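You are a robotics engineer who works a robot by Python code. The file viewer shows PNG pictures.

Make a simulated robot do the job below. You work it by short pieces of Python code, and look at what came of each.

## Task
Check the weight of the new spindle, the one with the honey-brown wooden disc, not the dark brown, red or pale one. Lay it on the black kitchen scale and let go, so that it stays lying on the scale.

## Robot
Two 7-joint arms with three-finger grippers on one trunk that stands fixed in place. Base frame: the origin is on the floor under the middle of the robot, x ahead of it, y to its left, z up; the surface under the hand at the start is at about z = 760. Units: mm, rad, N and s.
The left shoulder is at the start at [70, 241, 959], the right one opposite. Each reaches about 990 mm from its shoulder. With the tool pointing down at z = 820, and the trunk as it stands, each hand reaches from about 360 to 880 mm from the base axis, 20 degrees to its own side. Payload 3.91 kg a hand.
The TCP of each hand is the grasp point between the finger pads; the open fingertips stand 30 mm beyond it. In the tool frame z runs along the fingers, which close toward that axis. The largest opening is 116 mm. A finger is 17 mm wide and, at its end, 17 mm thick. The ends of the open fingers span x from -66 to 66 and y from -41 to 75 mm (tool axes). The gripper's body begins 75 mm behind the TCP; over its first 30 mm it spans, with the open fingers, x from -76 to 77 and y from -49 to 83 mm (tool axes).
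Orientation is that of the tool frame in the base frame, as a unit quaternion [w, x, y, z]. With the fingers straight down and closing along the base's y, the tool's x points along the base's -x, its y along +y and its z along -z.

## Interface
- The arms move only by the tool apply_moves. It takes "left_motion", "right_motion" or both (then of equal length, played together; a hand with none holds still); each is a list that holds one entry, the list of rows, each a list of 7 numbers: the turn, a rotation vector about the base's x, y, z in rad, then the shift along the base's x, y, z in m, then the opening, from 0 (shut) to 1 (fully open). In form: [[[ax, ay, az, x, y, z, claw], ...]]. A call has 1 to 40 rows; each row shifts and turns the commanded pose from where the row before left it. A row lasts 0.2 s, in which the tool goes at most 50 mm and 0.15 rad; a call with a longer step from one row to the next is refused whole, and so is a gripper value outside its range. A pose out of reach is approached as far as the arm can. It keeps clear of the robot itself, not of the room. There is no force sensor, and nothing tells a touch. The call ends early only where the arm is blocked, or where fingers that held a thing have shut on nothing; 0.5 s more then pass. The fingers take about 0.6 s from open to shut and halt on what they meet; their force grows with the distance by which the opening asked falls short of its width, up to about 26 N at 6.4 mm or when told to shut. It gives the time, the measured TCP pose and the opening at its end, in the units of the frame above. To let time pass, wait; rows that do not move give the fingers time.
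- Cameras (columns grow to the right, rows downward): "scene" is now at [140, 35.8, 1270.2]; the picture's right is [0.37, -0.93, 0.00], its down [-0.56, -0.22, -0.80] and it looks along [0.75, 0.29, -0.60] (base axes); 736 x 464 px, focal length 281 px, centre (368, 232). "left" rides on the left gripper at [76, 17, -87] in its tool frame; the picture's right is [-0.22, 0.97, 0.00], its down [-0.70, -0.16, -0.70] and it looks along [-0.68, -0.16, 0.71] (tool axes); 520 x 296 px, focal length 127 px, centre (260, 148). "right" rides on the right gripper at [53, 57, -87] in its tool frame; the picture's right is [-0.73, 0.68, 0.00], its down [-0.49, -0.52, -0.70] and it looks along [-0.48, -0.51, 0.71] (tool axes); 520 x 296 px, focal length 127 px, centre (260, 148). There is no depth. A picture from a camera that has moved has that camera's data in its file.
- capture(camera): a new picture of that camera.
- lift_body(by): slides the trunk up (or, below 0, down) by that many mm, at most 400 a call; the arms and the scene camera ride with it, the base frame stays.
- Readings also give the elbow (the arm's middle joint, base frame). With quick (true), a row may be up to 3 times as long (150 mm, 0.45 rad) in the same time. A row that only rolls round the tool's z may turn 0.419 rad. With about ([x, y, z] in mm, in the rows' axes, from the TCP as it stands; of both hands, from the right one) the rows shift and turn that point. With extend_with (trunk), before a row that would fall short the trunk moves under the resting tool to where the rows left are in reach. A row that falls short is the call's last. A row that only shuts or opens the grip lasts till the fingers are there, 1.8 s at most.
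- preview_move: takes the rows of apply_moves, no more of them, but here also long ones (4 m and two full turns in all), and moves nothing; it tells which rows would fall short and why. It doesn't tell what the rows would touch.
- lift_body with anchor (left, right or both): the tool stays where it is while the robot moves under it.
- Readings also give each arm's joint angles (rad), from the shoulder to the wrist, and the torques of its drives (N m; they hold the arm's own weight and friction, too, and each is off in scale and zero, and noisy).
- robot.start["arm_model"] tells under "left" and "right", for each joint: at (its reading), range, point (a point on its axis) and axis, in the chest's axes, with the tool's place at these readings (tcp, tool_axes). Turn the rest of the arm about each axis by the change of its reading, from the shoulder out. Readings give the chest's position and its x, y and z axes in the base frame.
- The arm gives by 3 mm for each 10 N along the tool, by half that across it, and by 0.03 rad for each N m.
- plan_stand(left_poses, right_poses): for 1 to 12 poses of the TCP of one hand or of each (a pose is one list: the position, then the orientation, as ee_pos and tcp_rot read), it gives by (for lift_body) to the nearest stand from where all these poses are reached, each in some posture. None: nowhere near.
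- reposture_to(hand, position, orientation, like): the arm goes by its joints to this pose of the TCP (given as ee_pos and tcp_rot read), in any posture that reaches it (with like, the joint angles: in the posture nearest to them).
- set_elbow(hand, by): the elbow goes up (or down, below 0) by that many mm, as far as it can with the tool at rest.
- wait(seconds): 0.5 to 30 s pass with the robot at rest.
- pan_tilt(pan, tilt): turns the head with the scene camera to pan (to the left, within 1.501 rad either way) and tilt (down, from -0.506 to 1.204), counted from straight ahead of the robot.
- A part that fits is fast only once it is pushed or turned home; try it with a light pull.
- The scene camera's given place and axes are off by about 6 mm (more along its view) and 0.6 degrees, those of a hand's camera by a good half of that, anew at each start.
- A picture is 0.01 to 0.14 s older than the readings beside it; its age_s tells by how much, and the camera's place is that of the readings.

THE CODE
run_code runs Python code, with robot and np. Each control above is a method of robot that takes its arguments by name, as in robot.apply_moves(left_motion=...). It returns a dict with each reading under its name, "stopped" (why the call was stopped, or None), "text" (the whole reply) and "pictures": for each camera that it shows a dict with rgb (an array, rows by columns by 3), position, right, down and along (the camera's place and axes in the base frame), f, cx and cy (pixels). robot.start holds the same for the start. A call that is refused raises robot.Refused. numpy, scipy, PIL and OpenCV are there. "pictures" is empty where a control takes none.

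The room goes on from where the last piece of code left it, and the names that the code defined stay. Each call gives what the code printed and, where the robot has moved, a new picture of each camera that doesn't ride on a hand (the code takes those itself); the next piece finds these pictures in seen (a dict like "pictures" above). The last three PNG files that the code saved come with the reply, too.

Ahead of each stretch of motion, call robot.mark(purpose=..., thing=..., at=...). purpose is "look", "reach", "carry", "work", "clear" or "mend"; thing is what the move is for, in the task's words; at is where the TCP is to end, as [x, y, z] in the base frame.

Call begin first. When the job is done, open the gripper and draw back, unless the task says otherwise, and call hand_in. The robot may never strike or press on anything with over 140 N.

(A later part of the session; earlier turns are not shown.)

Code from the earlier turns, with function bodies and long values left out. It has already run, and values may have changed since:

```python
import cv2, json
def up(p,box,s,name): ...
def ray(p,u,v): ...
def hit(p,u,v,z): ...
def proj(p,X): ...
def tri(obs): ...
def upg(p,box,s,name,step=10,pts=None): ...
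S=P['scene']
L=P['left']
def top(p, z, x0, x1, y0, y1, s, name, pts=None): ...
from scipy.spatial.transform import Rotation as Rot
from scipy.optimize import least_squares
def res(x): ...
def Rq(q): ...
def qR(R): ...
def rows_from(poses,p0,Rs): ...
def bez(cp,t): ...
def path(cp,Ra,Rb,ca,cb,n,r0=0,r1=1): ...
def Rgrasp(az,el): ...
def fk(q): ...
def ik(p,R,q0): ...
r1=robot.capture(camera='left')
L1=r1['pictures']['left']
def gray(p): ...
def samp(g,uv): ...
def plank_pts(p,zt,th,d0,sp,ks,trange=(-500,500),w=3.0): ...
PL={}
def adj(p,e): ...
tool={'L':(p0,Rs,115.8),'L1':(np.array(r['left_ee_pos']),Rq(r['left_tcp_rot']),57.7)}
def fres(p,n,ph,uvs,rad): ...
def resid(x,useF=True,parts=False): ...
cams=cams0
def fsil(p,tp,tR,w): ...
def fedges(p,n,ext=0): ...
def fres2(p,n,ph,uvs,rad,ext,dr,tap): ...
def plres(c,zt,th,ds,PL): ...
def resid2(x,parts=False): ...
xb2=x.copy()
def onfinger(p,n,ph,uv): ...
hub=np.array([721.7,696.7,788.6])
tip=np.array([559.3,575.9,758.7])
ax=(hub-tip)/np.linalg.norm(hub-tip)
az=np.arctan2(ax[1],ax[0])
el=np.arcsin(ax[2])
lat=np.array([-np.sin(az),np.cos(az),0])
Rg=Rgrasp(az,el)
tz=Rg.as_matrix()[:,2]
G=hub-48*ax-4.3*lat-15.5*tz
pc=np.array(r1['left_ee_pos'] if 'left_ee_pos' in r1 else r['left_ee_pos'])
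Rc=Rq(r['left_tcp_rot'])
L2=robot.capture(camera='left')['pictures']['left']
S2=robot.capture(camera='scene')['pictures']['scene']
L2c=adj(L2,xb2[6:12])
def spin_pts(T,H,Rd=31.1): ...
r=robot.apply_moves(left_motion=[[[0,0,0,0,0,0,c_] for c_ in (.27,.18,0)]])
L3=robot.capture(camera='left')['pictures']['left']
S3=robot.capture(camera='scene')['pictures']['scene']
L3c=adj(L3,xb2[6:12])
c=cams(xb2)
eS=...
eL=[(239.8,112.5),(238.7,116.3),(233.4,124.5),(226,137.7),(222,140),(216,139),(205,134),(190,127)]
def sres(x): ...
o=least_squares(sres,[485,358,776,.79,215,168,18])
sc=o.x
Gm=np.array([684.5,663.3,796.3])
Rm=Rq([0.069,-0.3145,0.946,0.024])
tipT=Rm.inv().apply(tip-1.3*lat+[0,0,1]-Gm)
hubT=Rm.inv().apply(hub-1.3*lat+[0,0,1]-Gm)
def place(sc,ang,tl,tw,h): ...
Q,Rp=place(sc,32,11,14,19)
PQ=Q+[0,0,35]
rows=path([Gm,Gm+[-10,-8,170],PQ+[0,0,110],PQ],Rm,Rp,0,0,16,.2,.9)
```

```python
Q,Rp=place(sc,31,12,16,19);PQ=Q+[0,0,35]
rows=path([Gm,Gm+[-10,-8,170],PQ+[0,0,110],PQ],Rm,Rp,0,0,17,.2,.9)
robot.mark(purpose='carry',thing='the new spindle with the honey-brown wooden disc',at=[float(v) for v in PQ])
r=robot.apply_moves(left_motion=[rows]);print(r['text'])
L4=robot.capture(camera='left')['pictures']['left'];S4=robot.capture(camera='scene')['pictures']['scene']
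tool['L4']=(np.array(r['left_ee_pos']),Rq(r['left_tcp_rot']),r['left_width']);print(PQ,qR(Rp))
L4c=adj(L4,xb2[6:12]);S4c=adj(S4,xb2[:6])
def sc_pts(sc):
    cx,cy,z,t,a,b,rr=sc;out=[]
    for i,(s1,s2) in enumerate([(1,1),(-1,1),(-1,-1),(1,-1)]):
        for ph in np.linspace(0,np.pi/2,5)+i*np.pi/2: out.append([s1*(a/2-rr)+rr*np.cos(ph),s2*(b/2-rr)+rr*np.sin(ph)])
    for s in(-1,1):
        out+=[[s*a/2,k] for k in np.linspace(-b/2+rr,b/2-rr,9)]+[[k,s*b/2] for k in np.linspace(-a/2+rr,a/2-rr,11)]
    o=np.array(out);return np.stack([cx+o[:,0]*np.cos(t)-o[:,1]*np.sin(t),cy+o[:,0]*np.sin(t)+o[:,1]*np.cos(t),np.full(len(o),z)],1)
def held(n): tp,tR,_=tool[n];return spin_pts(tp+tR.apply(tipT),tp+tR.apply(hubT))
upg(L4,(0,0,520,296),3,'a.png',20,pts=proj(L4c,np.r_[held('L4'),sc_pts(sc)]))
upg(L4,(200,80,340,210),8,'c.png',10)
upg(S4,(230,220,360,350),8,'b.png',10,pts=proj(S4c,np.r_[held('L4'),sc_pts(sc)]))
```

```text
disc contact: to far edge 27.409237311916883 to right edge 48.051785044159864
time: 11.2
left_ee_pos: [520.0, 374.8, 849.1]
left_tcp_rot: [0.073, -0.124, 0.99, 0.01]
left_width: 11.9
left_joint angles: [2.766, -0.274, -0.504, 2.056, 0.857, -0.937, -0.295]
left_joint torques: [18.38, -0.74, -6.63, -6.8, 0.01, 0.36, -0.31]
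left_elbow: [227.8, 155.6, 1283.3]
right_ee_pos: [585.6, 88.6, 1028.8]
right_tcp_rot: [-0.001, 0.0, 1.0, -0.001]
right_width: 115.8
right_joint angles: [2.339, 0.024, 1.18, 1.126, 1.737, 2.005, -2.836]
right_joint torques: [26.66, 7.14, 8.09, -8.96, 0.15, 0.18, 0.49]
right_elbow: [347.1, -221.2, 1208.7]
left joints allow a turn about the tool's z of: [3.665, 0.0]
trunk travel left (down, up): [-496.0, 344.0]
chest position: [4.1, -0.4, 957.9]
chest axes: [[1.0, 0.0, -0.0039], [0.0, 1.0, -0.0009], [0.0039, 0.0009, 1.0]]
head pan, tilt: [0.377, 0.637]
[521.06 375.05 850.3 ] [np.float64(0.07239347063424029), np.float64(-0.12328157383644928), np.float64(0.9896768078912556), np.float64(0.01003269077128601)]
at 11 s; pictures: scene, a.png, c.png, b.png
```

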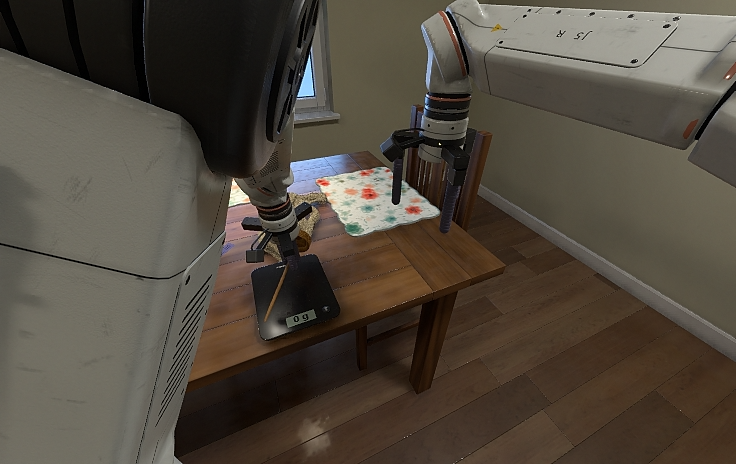

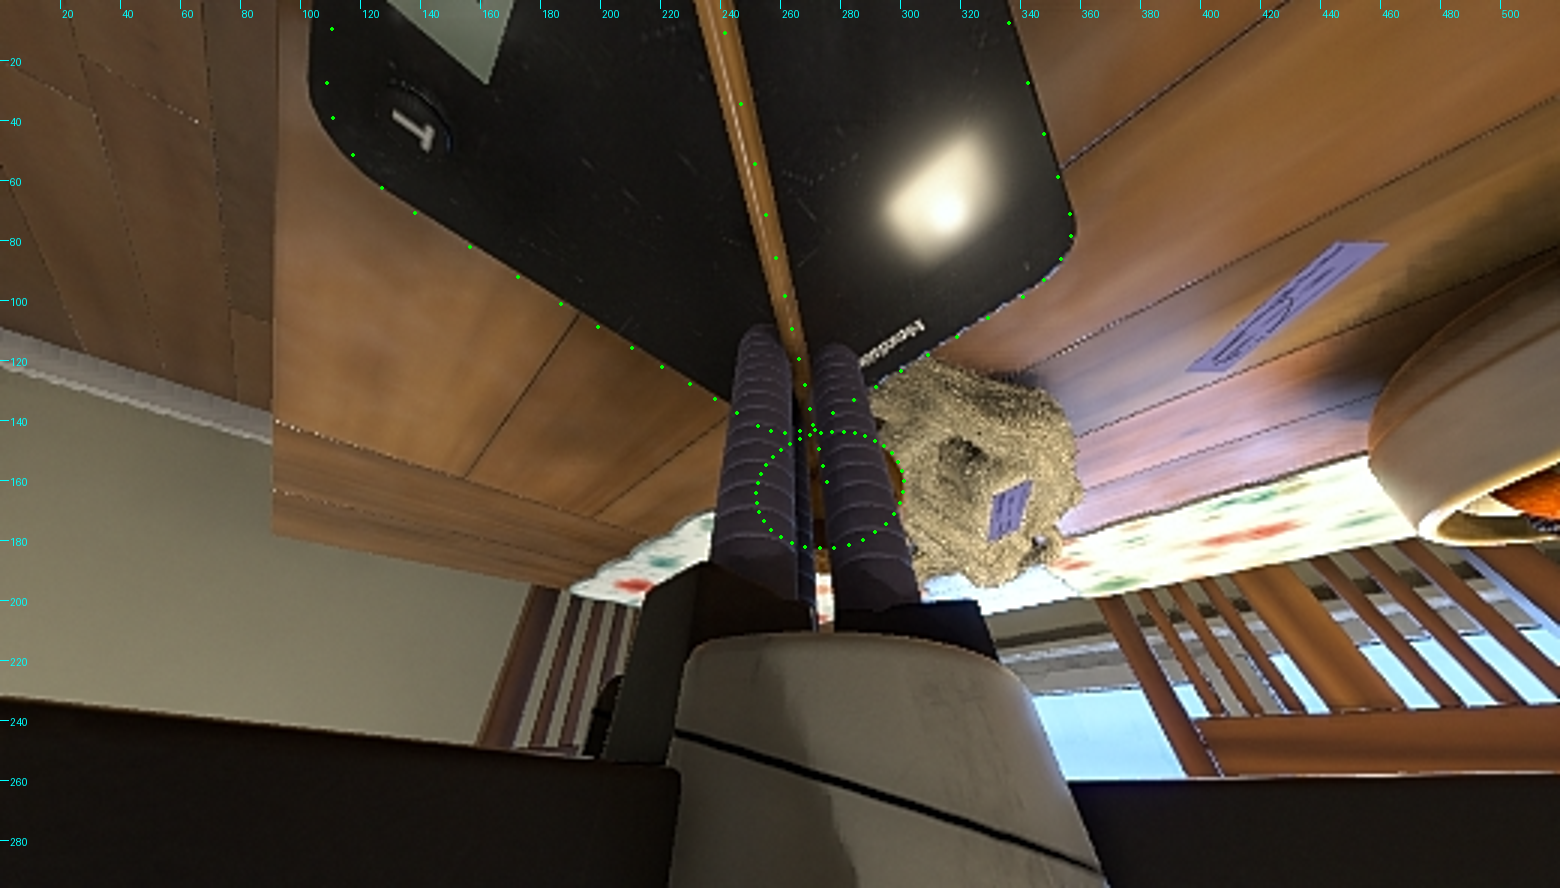

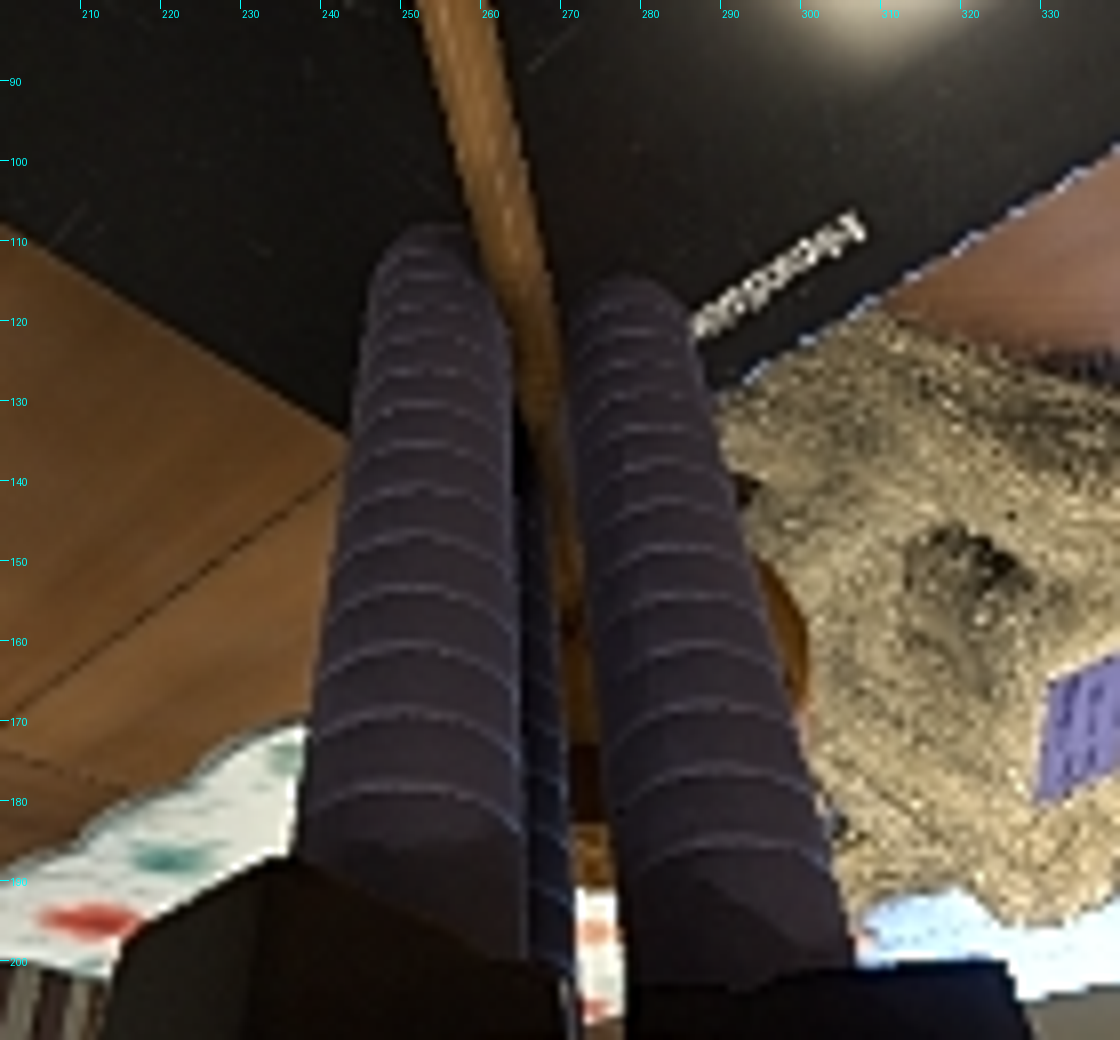

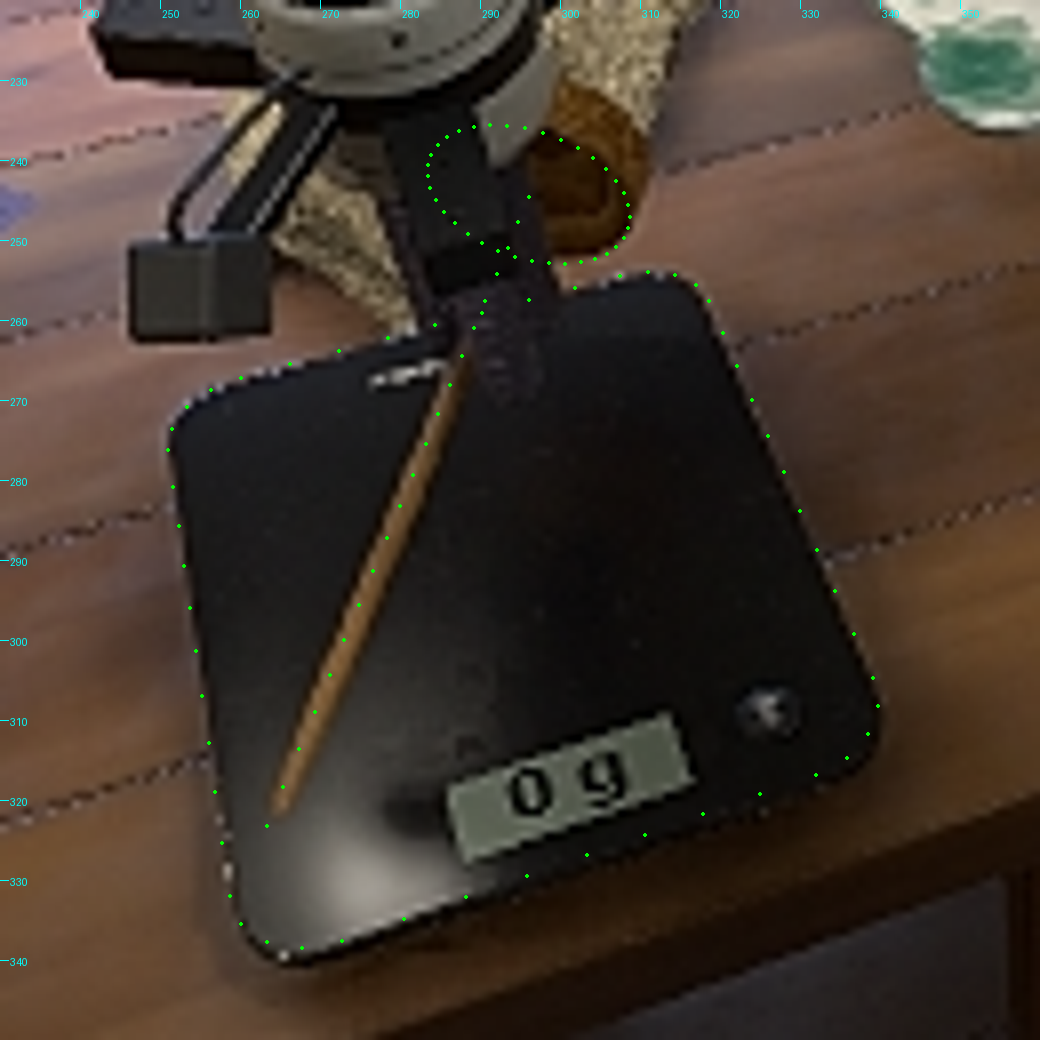

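```python
zt=xb2[18];th=xb2[19];ds=xb2[20]+xb2[21]*np.arange(1,7)+xb2[29:35]
PL['L4']=plank_pts(L4c,zt,th,xb2[20],xb2[21],range(1,6),(-600,700));PL['S4']=plank_pts(S4c,zt,th,xb2[20],xb2[21],range(1,6),(-600,700))
PL['L3']=plank_pts(L3c,zt,th,xb2[20],xb2[21],range(4,6),(-600,700),w=4)
print(plres({'L4':L4c},zt,th,ds,PL).round(1)/2,PL['L4'][:,0]);print(plres({'L3':L3c},zt,th,ds,PL).round(1)/2,PL['L3'][:,0])
upg(L4,(85,0,205,110),10,'a.png',10);upg(L4,(280,0,400,130),9,'b.png',10)
print(tri([(L4c,162.3,28.3),(c['S'],314,309)]),tri([(L4c,162.3,28.3),(S4c,314,308.8)]))
```

```text
[-0.75 -0.75 -0.7  -0.8  -0.75 -0.75 -0.8  -0.85 -1.05 -1.   -0.6  -0.6
 -0.6  -0.6  -0.6  -0.6  -0.6  -0.5  -0.6  -0.4  -0.4  -0.55 -0.65 -0.65
 -0.75 -0.75 -0.75 -0.85 -0.85 -0.4  -1.15 -0.75 -0.45 -0.55 -0.5  -0.5
 -0.8  -0.75 -0.75 -0.65 -1.1  -1.   -0.75 -0.85 -0.95 -0.9  -1.   -1.
 -0.95 -0.95 -0.2  -0.2  -0.2  -0.3  -0.2  -0.1  -0.1  -0.   -0.   -0.
  1.95  0.45 -0.95] [1. 1. 1. 1. 1. 1. 1. 1. 1. 1. 2. 2. 2. 2. 2. 2. 2. 2. 2. 2. 2. 2. 2. 2.
 2. 2. 2. 2. 2. 3. 3. 3. 3. 3. 3. 3. 3. 3. 3. 3. 3. 3. 3. 3. 3. 3. 3. 3.
 3. 3. 4. 4. 4. 4. 4. 4. 4. 4. 4. 4. 5. 5. 5.]
[ 2.3   2.4   2.5   2.6   2.45  2.55  2.55  2.6   2.8   2.7   2.5   2.5
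  2.8  -1.5   0.05  0.5   0.6   0.45  0.15  0.2   0.5   0.5   0.55  0.65
  0.6   0.6   0.5   0.55  0.45  0.6   0.5   0.65] [4. 4. 4. 4. 4. 4. 4. 4. 4. 4. 4. 4. 4. 5. 5. 5. 5. 5. 5. 5. 5. 5. 5. 5.
 5. 5. 5. 5. 5. 5. 5. 5.]
(array([456.56, 285.94, 777.88]), [array([-0.09,  2.  ]), array([-0.48,  0.49])]) (array([456.85, 285.64, 777.61]), [array([-0.11,  2.37]), array([-0.58,  0.59])])
at 11 s; pictures: a.png, b.png
```

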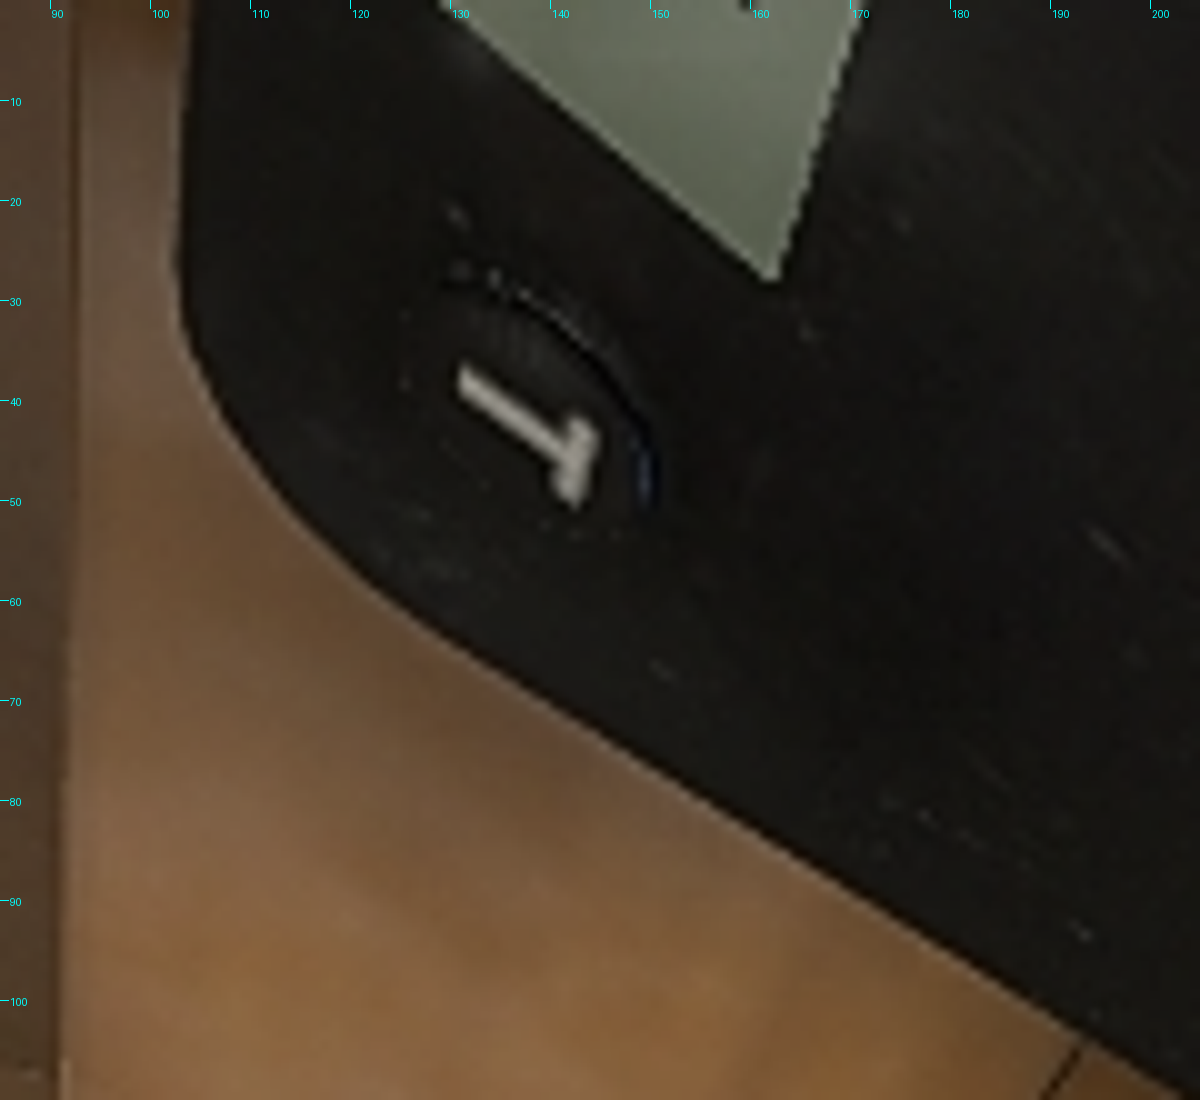

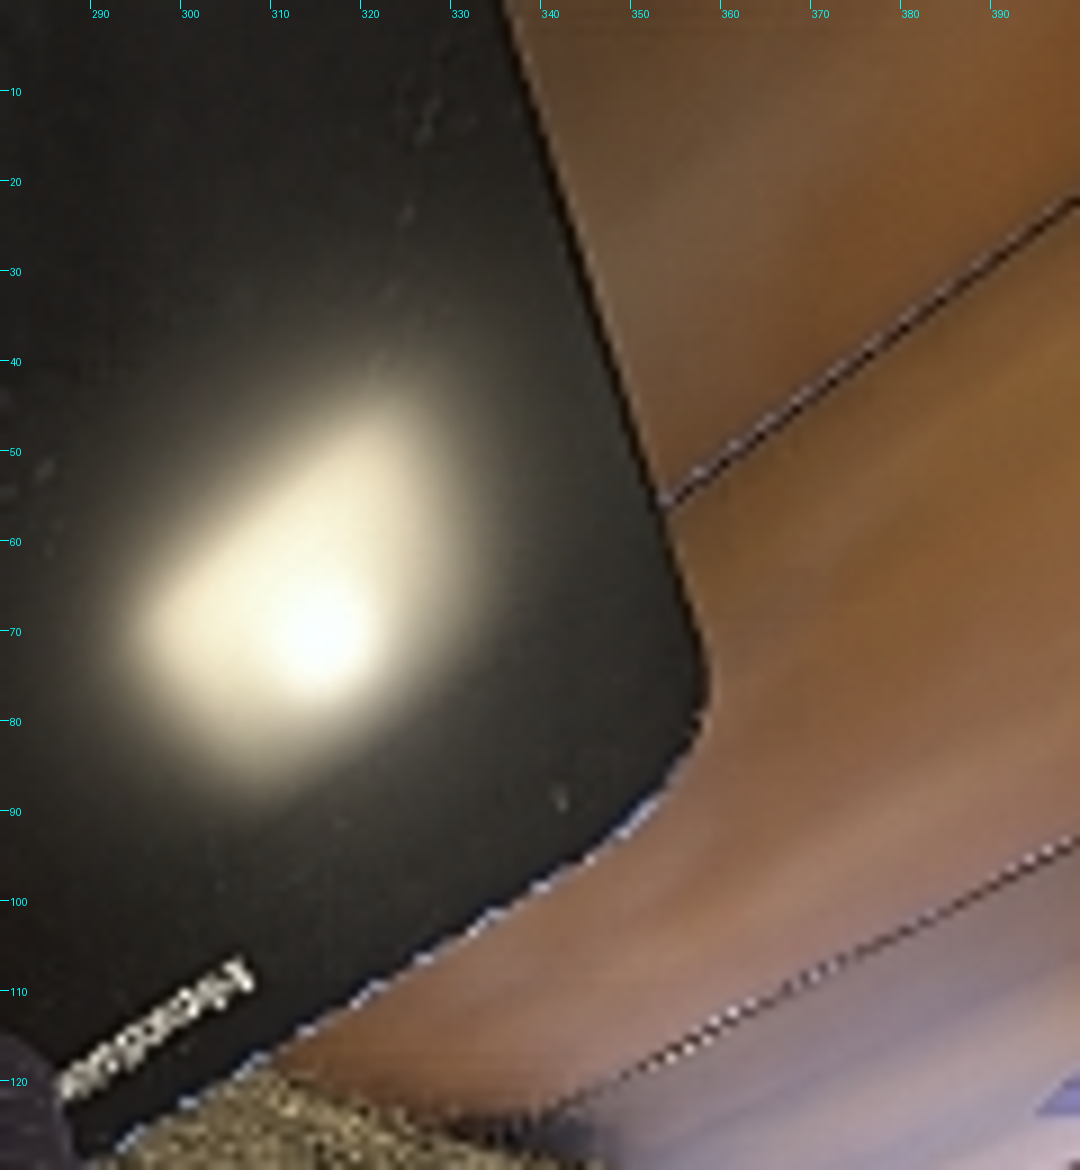

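```python
eL4=[(104,1),(102.5,26),(104.8,37),(113,50.3),(125,61),(160,82.8),(192.7,103.3),(243,134.5),(336,.5),(346,33),(355,63),(358.9,77),(355,86.5),(345,95.6),(320,111.5),(293,128)]
names=['S','L','L1','L3','L4','S4'];raw=dict(S=S,L=L,L1=L1,L3=L3,L4=L4,S4=S4)
def cams3(x):
    return {n:adj(raw[n],(x[:6] if n[0]=='S' else x[6:12])+x[12+6*i:18+6*i]) for i,n in enumerate(names)}
lab=[[('S',235.5,245.2),('L',280.2,120.3),('L4',395.3,123.7)],[('S',228.5,242.7),('L',286.7,119.0),('L4',410.5,123.5)],[('S',214,262),('L',278,100),('L4',445.5,80.3)]]
onS=[[('L4',162.3,28.5),('S',314,309),('S4',314,308.8)],[('L4',307.5,107.8),('S',276.8,268.2),('L',229.8,120.0)]]
def r3(x,parts=False):
    c=cams3(x);zt,th=x[48:50];ds=x[50:56];cx,cy,z,t,a,b,rr=x[56:63];o={}
    o['pr']=np.r_[x[:3]/5,x[3:6]/.008,(x[6:9]-xb2[6:9])/1.5,(x[9:12]-xb2[9:12])/.004,(x[12:48].reshape(6,6)/[.8,.8,.8,.002,.002,.002]).ravel()]
    o['pl']=plres(c,zt,th,ds,PL)/2;e=[]
    for p,qs,s in((c['S'],eS,1.2),(c['L'],eL,1.5),(c['L4'],eL4,.6)):
        for q in qs:
            X=hit(p,*q,z-.5)[:2]-[cx,cy];l=np.abs([X@[np.cos(t),np.sin(t)],X@[-np.sin(t),np.cos(t)]])-[a/2-rr,b/2-rr]
            e.append((np.linalg.norm(np.maximum(l,0))+min(l.max(),0)-rr)/s)
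    o['e']=np.array(e);e=[]
    for obs,zz in((lab,zt+.4),(onS,z+.2)):
        for ob in obs:
            X=np.average([hit(c[k],u,v,zz) for k,u,v in ob],axis=0,weights=[3 if k=='L4' else 1 for k,_,_ in ob]);e+=[(proj(c[k],X)-[u,v])/.5 for k,u,v in ob]
    o['p']=np.ravel(e)
    return o if parts else np.concatenate(list(o.values()))
o=least_squares(r3,np.r_[xb2[:12],np.zeros(36),zt,th,ds,sc],loss='cauchy',f_scale=2,x_scale='jac');x3=o.x;cov=np.linalg.inv(o.jac.T@o.jac)
c3=cams3(x3);print(x3[:48].reshape(8,6)*[1,1,1,57.3,57.3,57.3],x3[48:]);h=x3[58]-x3[48]
print('height',h,np.sqrt(cov[58,58]+cov[48,48]-2*cov[48,58]),'down',c3['L4']['position'][2]-c3['L3']['position'][2]-h)
print(r3(x3,True)['e'],r3(x3,True)['p'])
sc=x3[56:63];e1=np.array([np.cos(sc[3]),np.sin(sc[3]),0]);e2=np.array([-e1[1],e1[0],0])
def loc(X): d=X-sc[:3];return np.array([d@e1,d@e2,d[2]])
tp,tR,_=tool['L4'];T=tp+tR.apply(tipT);print(sc[4:6]/2,loc(T),loc(hit(c3['S4'],264.3,322.3,T[2])),loc(tp+tR.apply(hubT+[0,0,31])))
```

```text
[[-0.65  0.34 -3.58  0.15 -0.01  0.03]
 [-3.77  2.36 -1.88  0.31 -0.22  0.13]
 [ 0.01 -0.16  0.08 -0.    0.02  0.04]
 [-0.07 -0.03 -0.17  0.04  0.02  0.  ]
 [ 0.14  0.33  0.18 -0.03  0.01  0.09]
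 [-0.22 -0.25 -0.62  0.   -0.01 -0.04]
 [ 0.21 -0.08  0.69 -0.02 -0.02 -0.03]
 [-0.03  0.17 -0.16  0.01 -0.02 -0.04]] [ 756.24    0.79  577.31  679.34  781.01  880.88  979.31 1083.6   486.82
  360.17  775.34    0.79  219.25  168.67   19.82]
height 19.096059252790837 0.776548522898241 down 35.056805182599874
[ 0.28 -0.75 -1.26  0.1   0.08 -0.1  -0.87 -1.71  0.54  1.59  0.72  0.19
  0.36  0.57  0.58  1.26 -0.32 -0.6  -0.5   3.19  1.52 -1.18 -0.27 -0.15
  0.03  0.72  0.07 -0.4  -0.19 -0.74  0.15 -0.09 -0.7   0.    0.16 -0.36
  0.88  0.38] [ 0.12 -0.23 -0.21 -1.08 -0.63  0.51 -0.91  0.27  1.49 -1.32 -2.36  0.85
  0.19  0.13 -0.24  0.35  0.73 -0.28  0.97  0.67  0.34  0.49  0.08  0.22
  1.92 -2.02  0.17 -0.9  -0.99  1.93]
[109.63  84.34] [-95.19  68.38  36.99] [-96.14  68.76  36.99] [ 82.01 -38.47  36.45]
at 11 s; pictures: none, as the robot has not moved
```

```python
Q=tp-2*e1+[0,0,-34.0]
robot.mark(purpose='carry',thing='the new spindle with the honey-brown wooden disc',at=[float(v) for v in Q])
rows=rows_from([(tp+(Q-tp)*k,tR,0) for k in (.12,.36,.62,.81,.92,.975,1)],tp,tR)
r=robot.apply_moves(left_motion=[rows]);print(r['text'])
L5=robot.capture(camera='left')['pictures']['left'];S5=robot.capture(camera='scene')['pictures']['scene']
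tool['L5']=(np.array(r['left_ee_pos']),Rq(r['left_tcp_rot']),r['left_width'])
upg(L5,(0,0,520,296),3,'a.png',20)
upg(L5,(200,80,340,210),8,'c.png',10)
upg(S5,(230,220,360,350),8,'b.png',10)
```

```text
time: 12.9
left_ee_pos: [520.6, 373.9, 816.0]
left_tcp_rot: [0.073, -0.124, 0.99, 0.01]
left_width: 11.9
left_joint angles: [2.723, -0.244, -0.478, 2.084, 0.859, -0.836, -0.351]
left_joint torques: [18.99, -1.11, -6.35, -6.41, 0.0, 0.41, -0.34]
left_elbow: [243.9, 166.4, 1278.4]
right_ee_pos: [585.6, 88.7, 1028.7]
right_tcp_rot: [-0.001, 0.0, 1.0, -0.001]
right_width: 115.8
right_joint angles: [2.34, 0.024, 1.18, 1.126, 1.737, 2.005, -2.836]
right_joint torques: [26.89, 7.27, 7.93, -8.89, 0.09, 0.21, 0.45]
right_elbow: [347.1, -221.2, 1208.7]
left joints allow a turn about the tool's z of: [4.363, -0.175]
trunk travel left (down, up): [-496.0, 344.0]
chest position: [4.2, -0.3, 957.9]
chest axes: [[1.0, 0.0, -0.004], [0.0, 1.0, -0.0009], [0.004, 0.0009, 1.0]]
head pan, tilt: [0.377, 0.637]
at 13 s; pictures: scene, a.png, c.png, b.png
```

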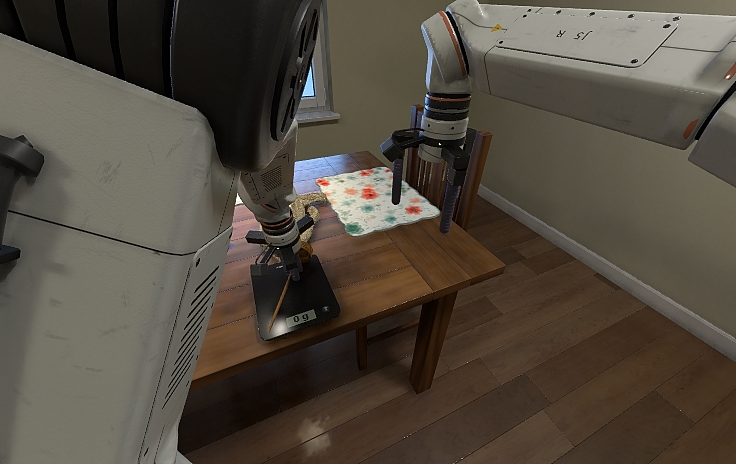

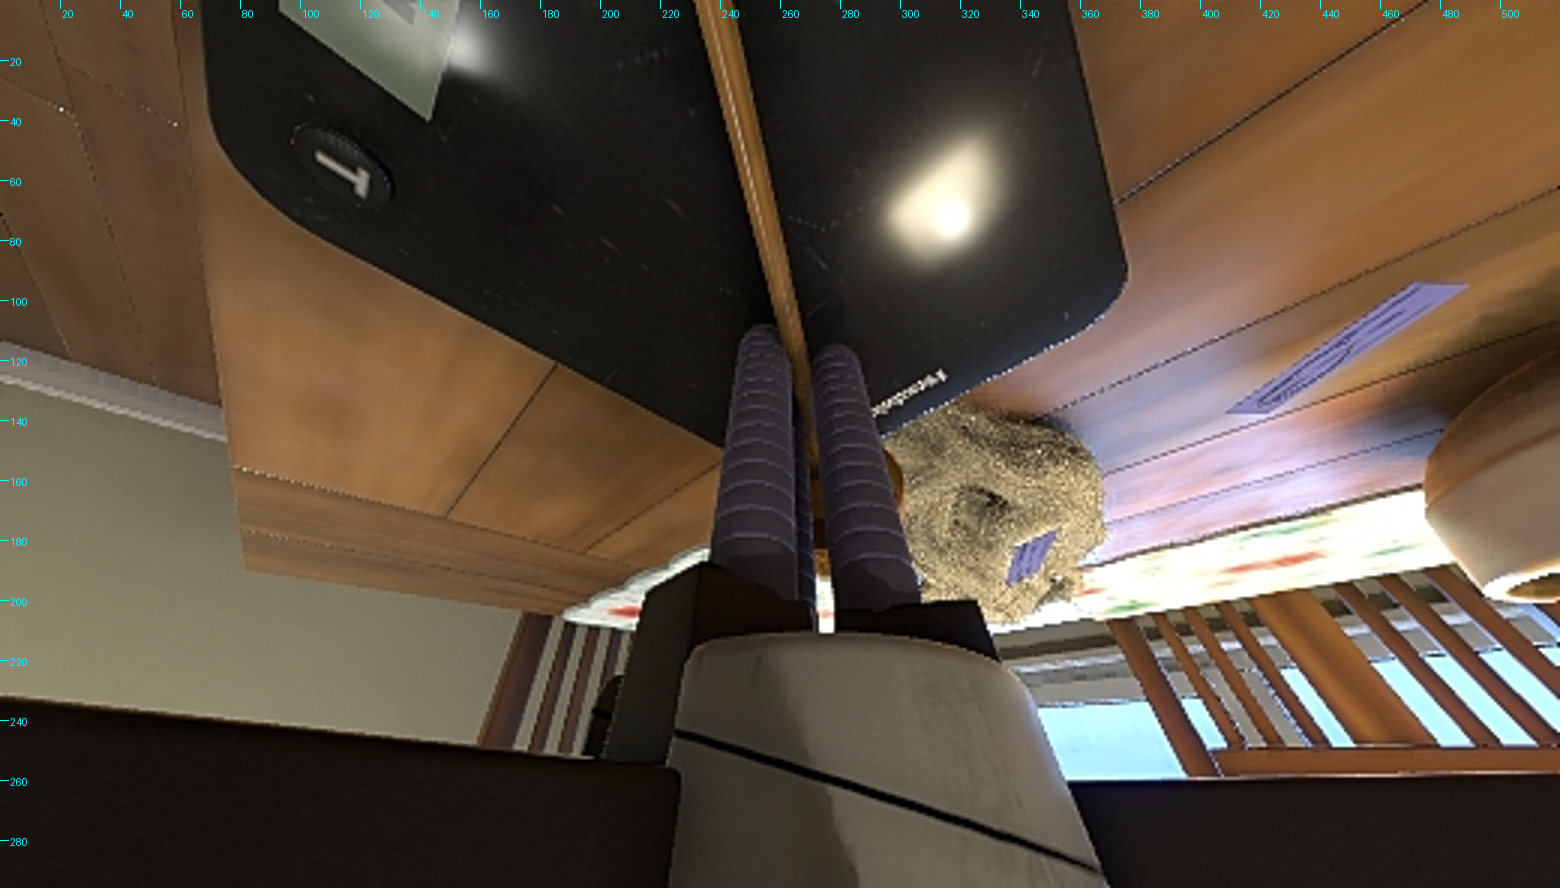

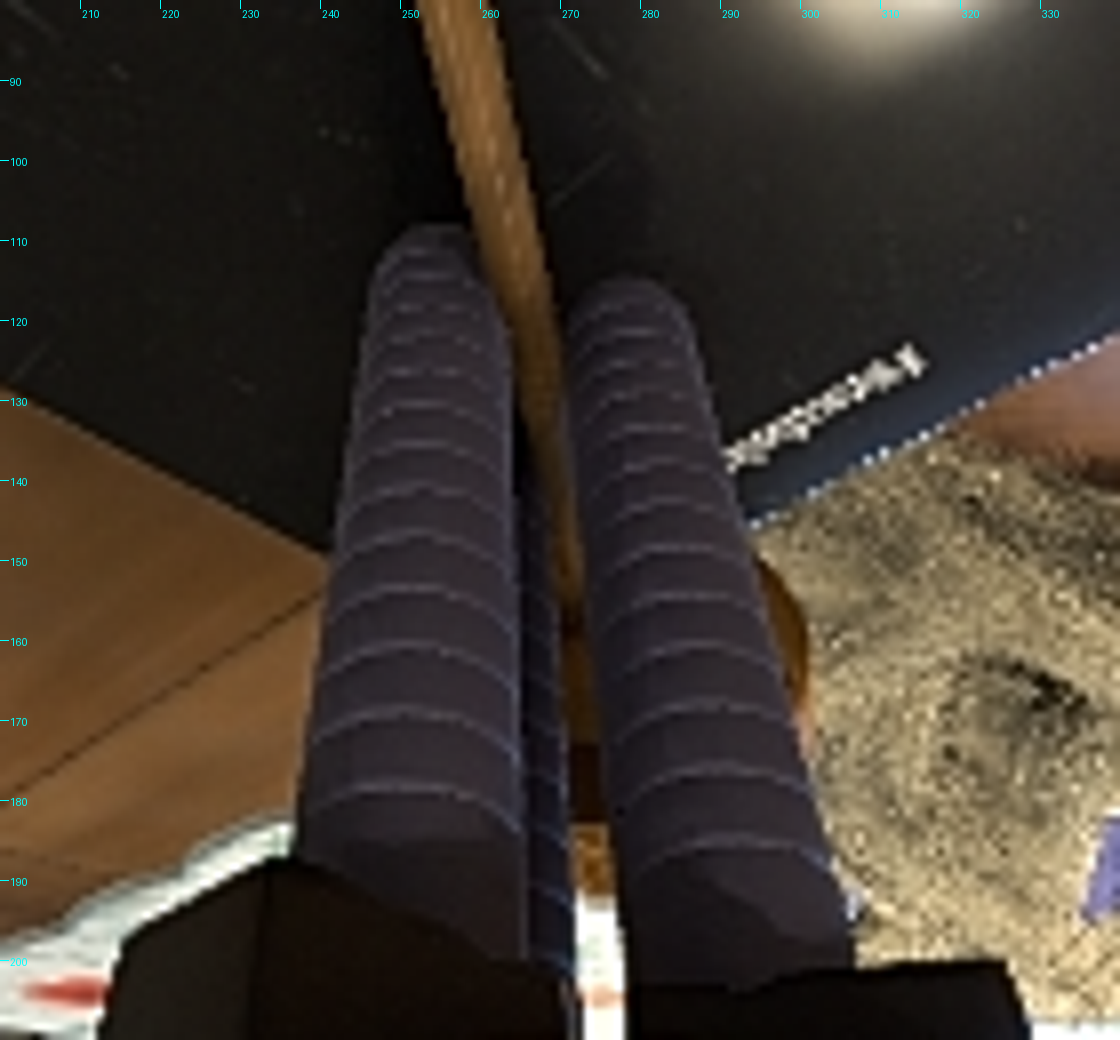

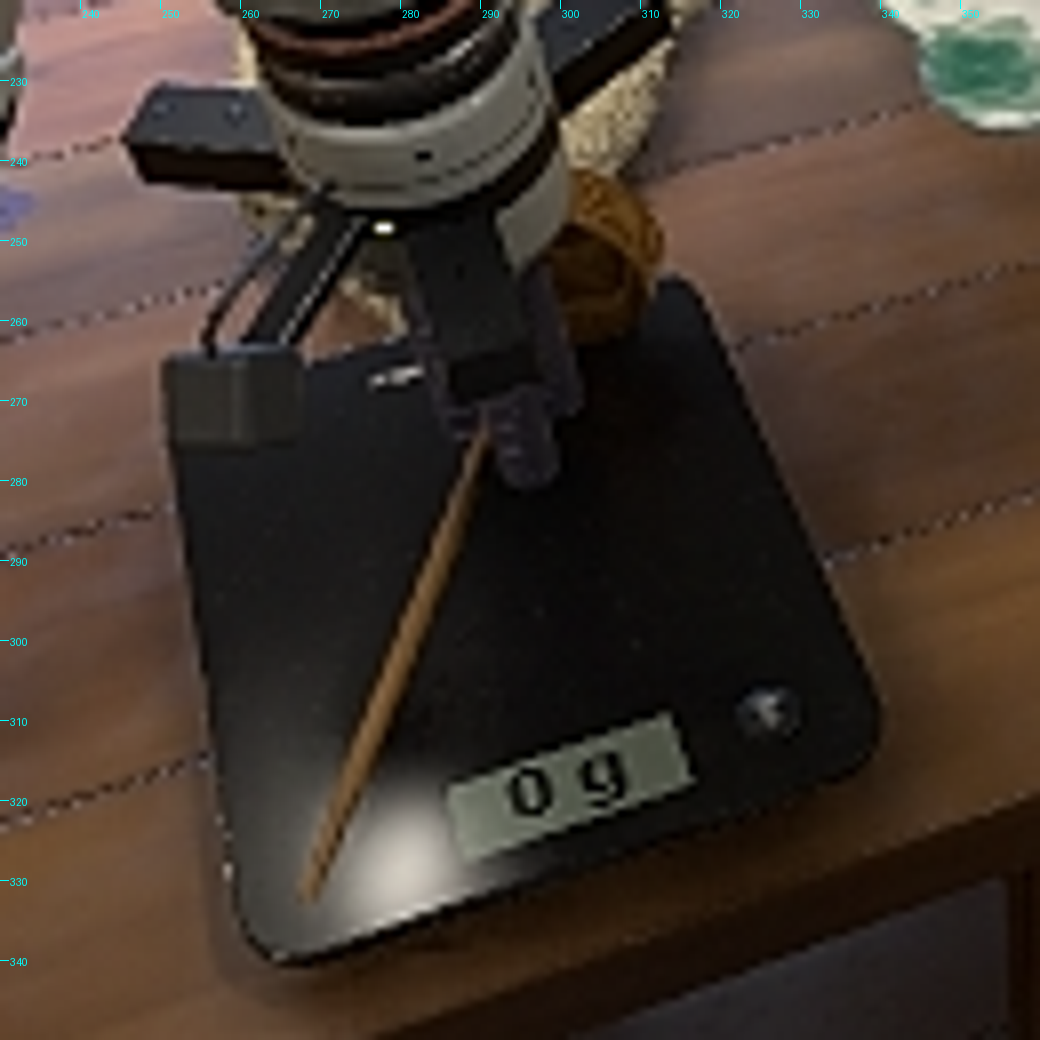

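```python
Q=Q+[0,0,-1.5]
robot.mark(purpose='carry',thing='the new spindle with the honey-brown wooden disc',at=[float(v) for v in Q])
r=robot.apply_moves(left_motion=[[[0,0,0,0,0,-.0009,0],[0,0,0,0,0,-.0006,0]]]);print(r['text'][:330])
L6=robot.capture(camera='left')['pictures']['left'];S6=robot.capture(camera='scene')['pictures']['scene']
upg(L6,(200,80,340,210),8,'c.png',10)
upg(S6,(230,220,360,350),8,'b.png',10)
def flow(A,B,pts,w=15):
    a=np.float32(pts).reshape(-1,1,2);b,_,_=cv2.calcOpticalFlowPyrLK(gray(A).astype(np.uint8),gray(B).astype(np.uint8),a,None,winSize=(w,w),maxLevel=1);return (b-a).reshape(-1,2)
print(flow(L5,L6,[(116,58),(143,38),(308,128),(450,113),(274,183)]))
print([proj(L5,hit(L5,*q,776)+[0,0,1.5])-q for q in [(116,58),(143,38),(308,128),(450,113)]])
```

```text
time: 13.6
left_ee_pos: [519.6, 373.4, 814.5]
left_tcp_rot: [0.073, -0.124, 0.99, 0.01]
left_width: 11.9
left_joint angles: [2.719, -0.243, -0.476, 2.084, 0.859, -0.831, -0.353]
left_joint torques: [18.78, -1.91, -6.18, -6.61, 0.06, 0.4, -0.22]
left_elbow: [240.9, 167.7, 1277.6]
right_ee_pos: [585.5, 88.6, 1028.7]
right_tcp_rot:
[[-1.62  0.5 ]
 [-1.35  0.29]
 [ 0.57  0.88]
 [ 1.39  0.89]
 [-0.   -0.  ]]
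[array([-1.35,  0.71]), array([-1.19,  0.57]), array([0.32, 0.83]), array([1.25, 0.81])]
at 14 s; pictures: scene, c.png, b.png
```

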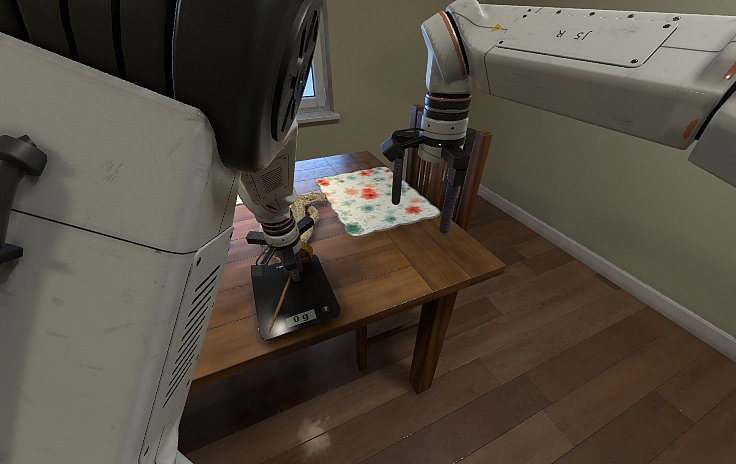

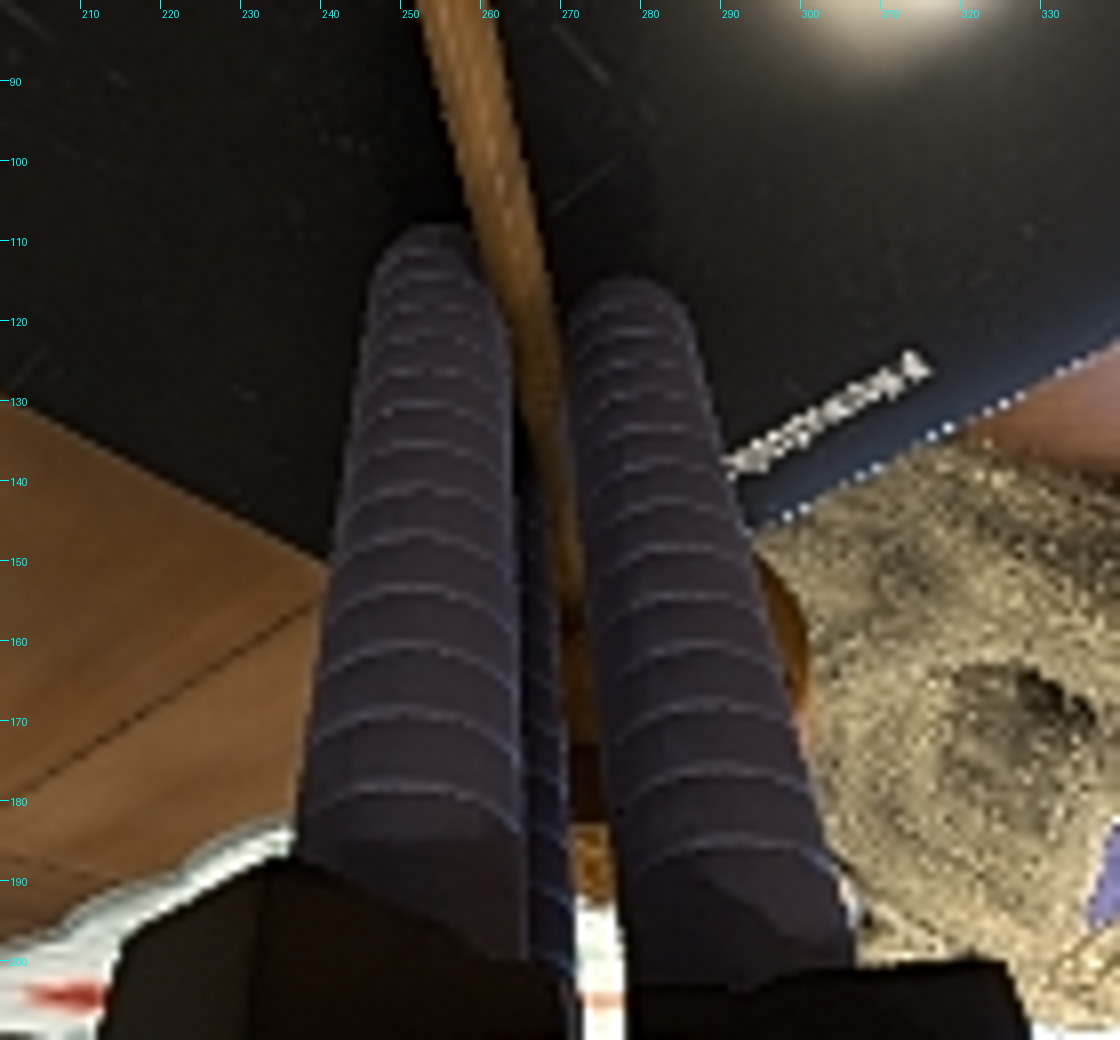

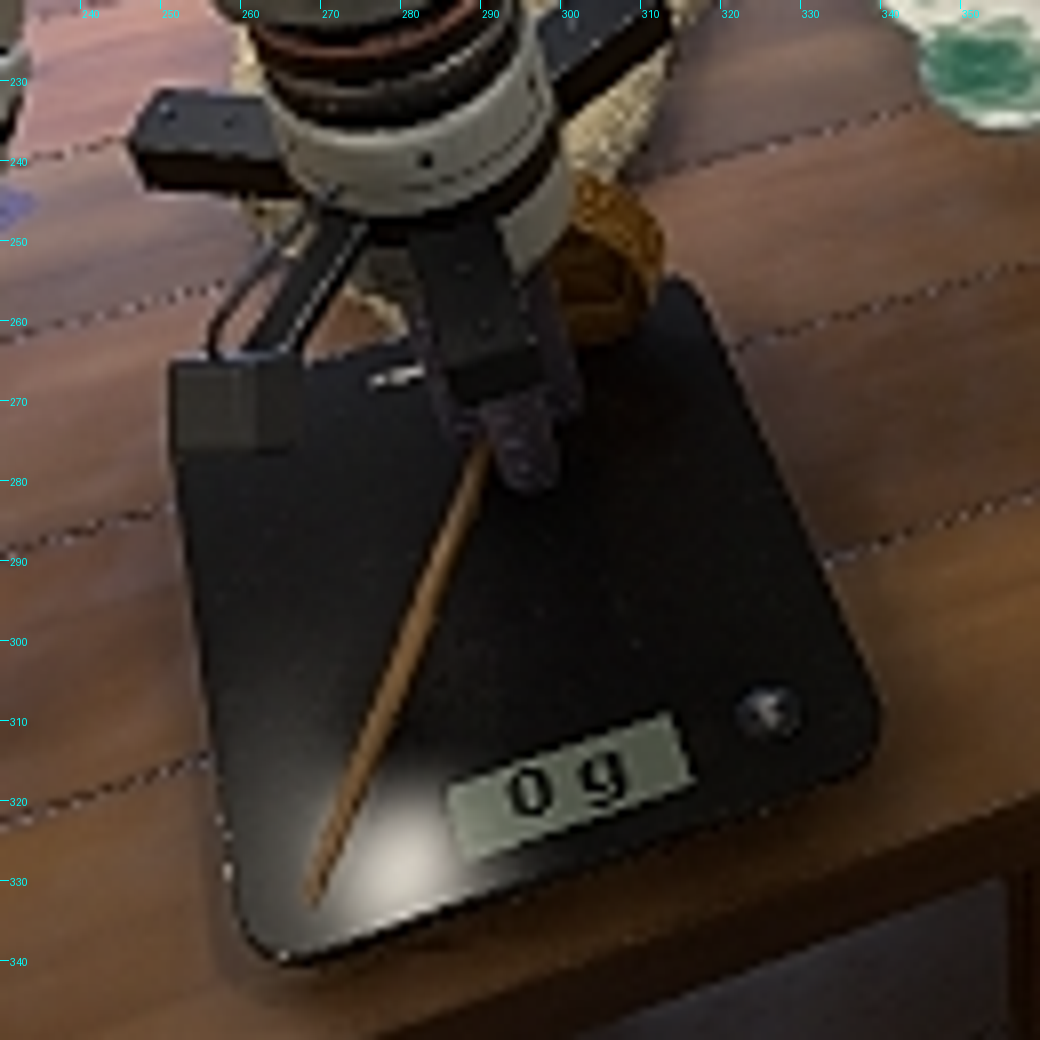

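```python
def plate_edges(p,sc):
    g=p['rgb'][...,0].astype(float);out=[];X=sc_pts(sc);s2=sc.copy();s2[4:6]+=2;s2[6]+=1;Y=sc_pts(s2)
    for A,B in zip(X,Y):
        if (A-p['position'])@p['along']<30: continue
        a=proj(p,A);t=np.cross(B-A,[0,0,1]);e=proj(p,A+t)-a;e/=np.linalg.norm(e);m=proj(p,B)-a;m-=e*(m@e);m/=np.linalg.norm(m)
        if not(3<a[0]<517 and 3<a[1]<290) or 232<a[0]<300: continue
        offs=np.arange(-4,4.01,.1);pr=samp(g,a+offs[:,None,None]*m+np.arange(-1.5,1.6,.5)[None,:,None]*e).mean(1);s=pr[14:]-pr[:-14];i=s.argmax()
        if s[i]>25 and 0<i<len(s)-1: out.append(tuple(a+offs[i+7]*m))
    return out
names=['S','L','L1','L3','L4','S4','L5','L6','L2'];raw.update(L5=L5,L6=L6,L2=L2);N=len(names);E={}
for n in('L4','L5','L6'):
    p=adj(raw[n],x3[6:12]);E[n]=plate_edges(p,sc);PL[n]=plank_pts(p,x3[48],x3[49],478,100.5,range(1,6),(-600,700),w=4);print(n,len(E[n]),len(PL[n]))
PL['L2']=plank_pts(L2c,zt,th,xb2[20],xb2[21],range(4,6),(-600,700),w=4)
K=12+6*N
def r4(x,parts=False):
    c=cams3(x);zt,th=x[K:K+2];ds=x[K+2:K+8];cx,cy,z,t,a,b,rr=x[K+8:K+15];o={}
    o['pr']=np.r_[x[:3]/5,x[3:6]/.008,(x[6:9]-xb2[6:9])/1.5,(x[9:12]-xb2[9:12])/.004,(x[12:K].reshape(N,6)/[.7,.7,.7,.002,.002,.002]).ravel()]
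    o['pl']=plres(c,zt,th,ds,PL)/2;e=[]
    for p,qs,s in[(c['S'],eS,1.2),(c['L'],eL,1.5)]+[(c[n],E[n],.6) for n in E]:
        for q in qs:
            X=hit(p,*q,z-.5)[:2]-[cx,cy];l=np.abs([X@[np.cos(t),np.sin(t)],X@[-np.sin(t),np.cos(t)]])-[a/2-rr,b/2-rr]
            e.append((np.linalg.norm(np.maximum(l,0))+min(l.max(),0)-rr)/s)
    o['e']=np.array(e);e=[]
    for obs,zz in((lab,zt+.4),(onS,z+.2)):
        for ob in obs:
            X=np.average([hit(c[k],u,v,zz) for k,u,v in ob],axis=0,weights=[3 if k=='L4' else 1 for k,_,_ in ob]);e+=[(proj(c[k],X)-[u,v])/.5 for k,u,v in ob]
    o['p']=np.ravel(e)
    return o if parts else np.concatenate(list(o.values()))
o=least_squares(r4,np.r_[x3[:48],np.zeros(18),x3[48:]],loss='cauchy',f_scale=2,x_scale='jac');x4=o.x;c4=cams3(x4);h=x4[K+10]-x4[K]
print(x4[:K].reshape(-1,6)*[1,1,1,57.3,57.3,57.3],x4[K:]);print('height',h,[(n,round(c4[n]['position'][2]-c4['L3']['position'][2]-h,2)) for n in('L4','L5','L6')])
r_=robot.capture(camera='scene');print(r_['text'][:100]);upg(r_['pictures']['scene'],(250,290,350,350),10,'b.png',10)
```

```text
L4 30 63
L5 29 55
L6 30 54
[[-0.77 -0.07 -2.26  0.19 -0.01  0.05]
 [-3.74  2.25 -1.99  0.11 -0.24  0.1 ]
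 [ 0.01 -0.11  0.09 -0.01  0.03  0.05]
 [-0.05 -0.07 -0.16  0.08  0.02  0.05]
 [ 0.14  0.47  0.11 -0.04  0.02  0.1 ]
 [-0.11  0.21 -0.72 -0.02 -0.01 -0.01]
 [ 0.54  0.72  0.71 -0.05 -0.02 -0.03]
 [-0.02  0.11 -0.13  0.02 -0.03 -0.05]
 [-0.3  -0.04 -0.39 -0.02 -0.03  0.  ]
 [ 0.01 -0.51  0.25 -0.03  0.01 -0.04]
 [-0.13 -1.41  0.19  0.05 -0.   -0.04]] [ 757.48    0.79  578.06  680.11  781.37  881.27  979.54 1083.54  487.54
  360.04  775.98    0.79  218.23  168.99   19.97]
height 18.494473378957764 [('L4', np.float64(35.86)), ('L5', np.float64(2.41)), ('L6', np.float64(0.65))]
taken
at 14 s; pictures: b.png
```

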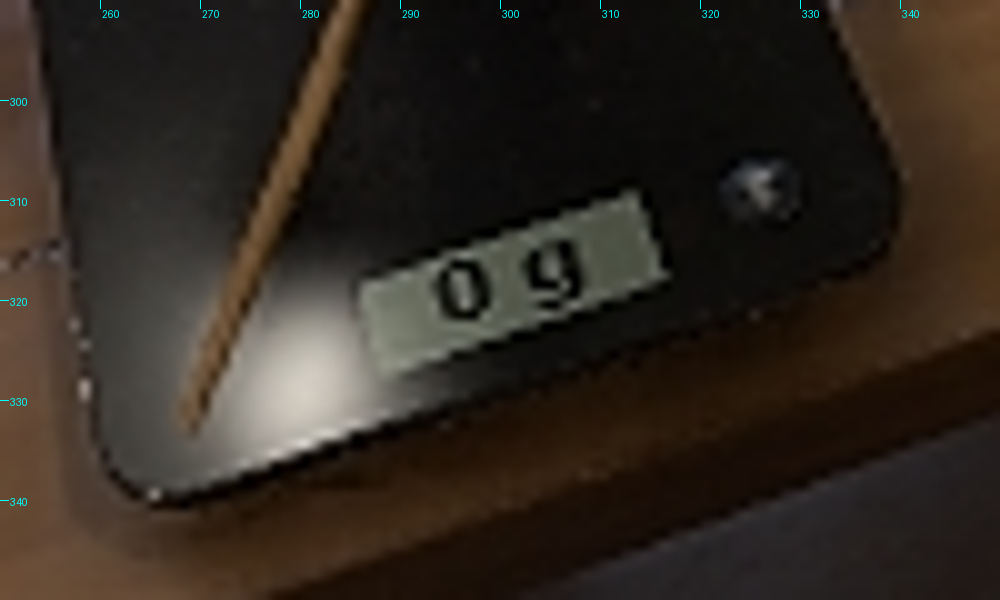

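```python
Q=Q+[0,0,-1.2]
robot.mark(purpose='carry',thing='the new spindle with the honey-brown wooden disc',at=[float(v) for v in Q])
r=robot.apply_moves(left_motion=[[[0,0,0,0,0,-.0007,0],[0,0,0,0,0,-.0005,0]]]);print(r['text'][:330])
L7=robot.capture(camera='left')['pictures']['left'];S7=robot.capture(camera='scene')['pictures']['scene']
upg(S7,(230,220,360,350),8,'b.png',10)
print(flow(L6,L7,[(116,58),(143,38),(308,128),(450,113),(274,183)]))
print([proj(L6,hit(L6,*q,776)+[0,0,1.2])-q for q in [(116,58),(143,38),(308,128),(450,113)]])
```

```text
time: 14.3
left_ee_pos: [519.6, 373.6, 814.1]
left_tcp_rot: [0.073, -0.123, 0.99, 0.01]
left_width: 11.9
left_joint angles: [2.719, -0.241, -0.476, 2.084, 0.859, -0.826, -0.356]
left_joint torques: [18.36, -1.62, -5.82, -5.52, -0.02, 0.3, -0.17]
left_elbow: [247.9, 167.1, 1276.8]
right_ee_pos: [587.1, 87.7, 1029.1]
right_tcp_rot
[[-0.9   0.22]
 [-0.96  0.02]
 [-0.13  0.09]
 [-0.06  0.04]
 [-0.04  0.2 ]]
[array([-1.1 ,  0.57]), array([-0.96,  0.45]), array([0.27, 0.68]), array([0.99, 0.67])]
at 14 s; pictures: scene, b.png
```

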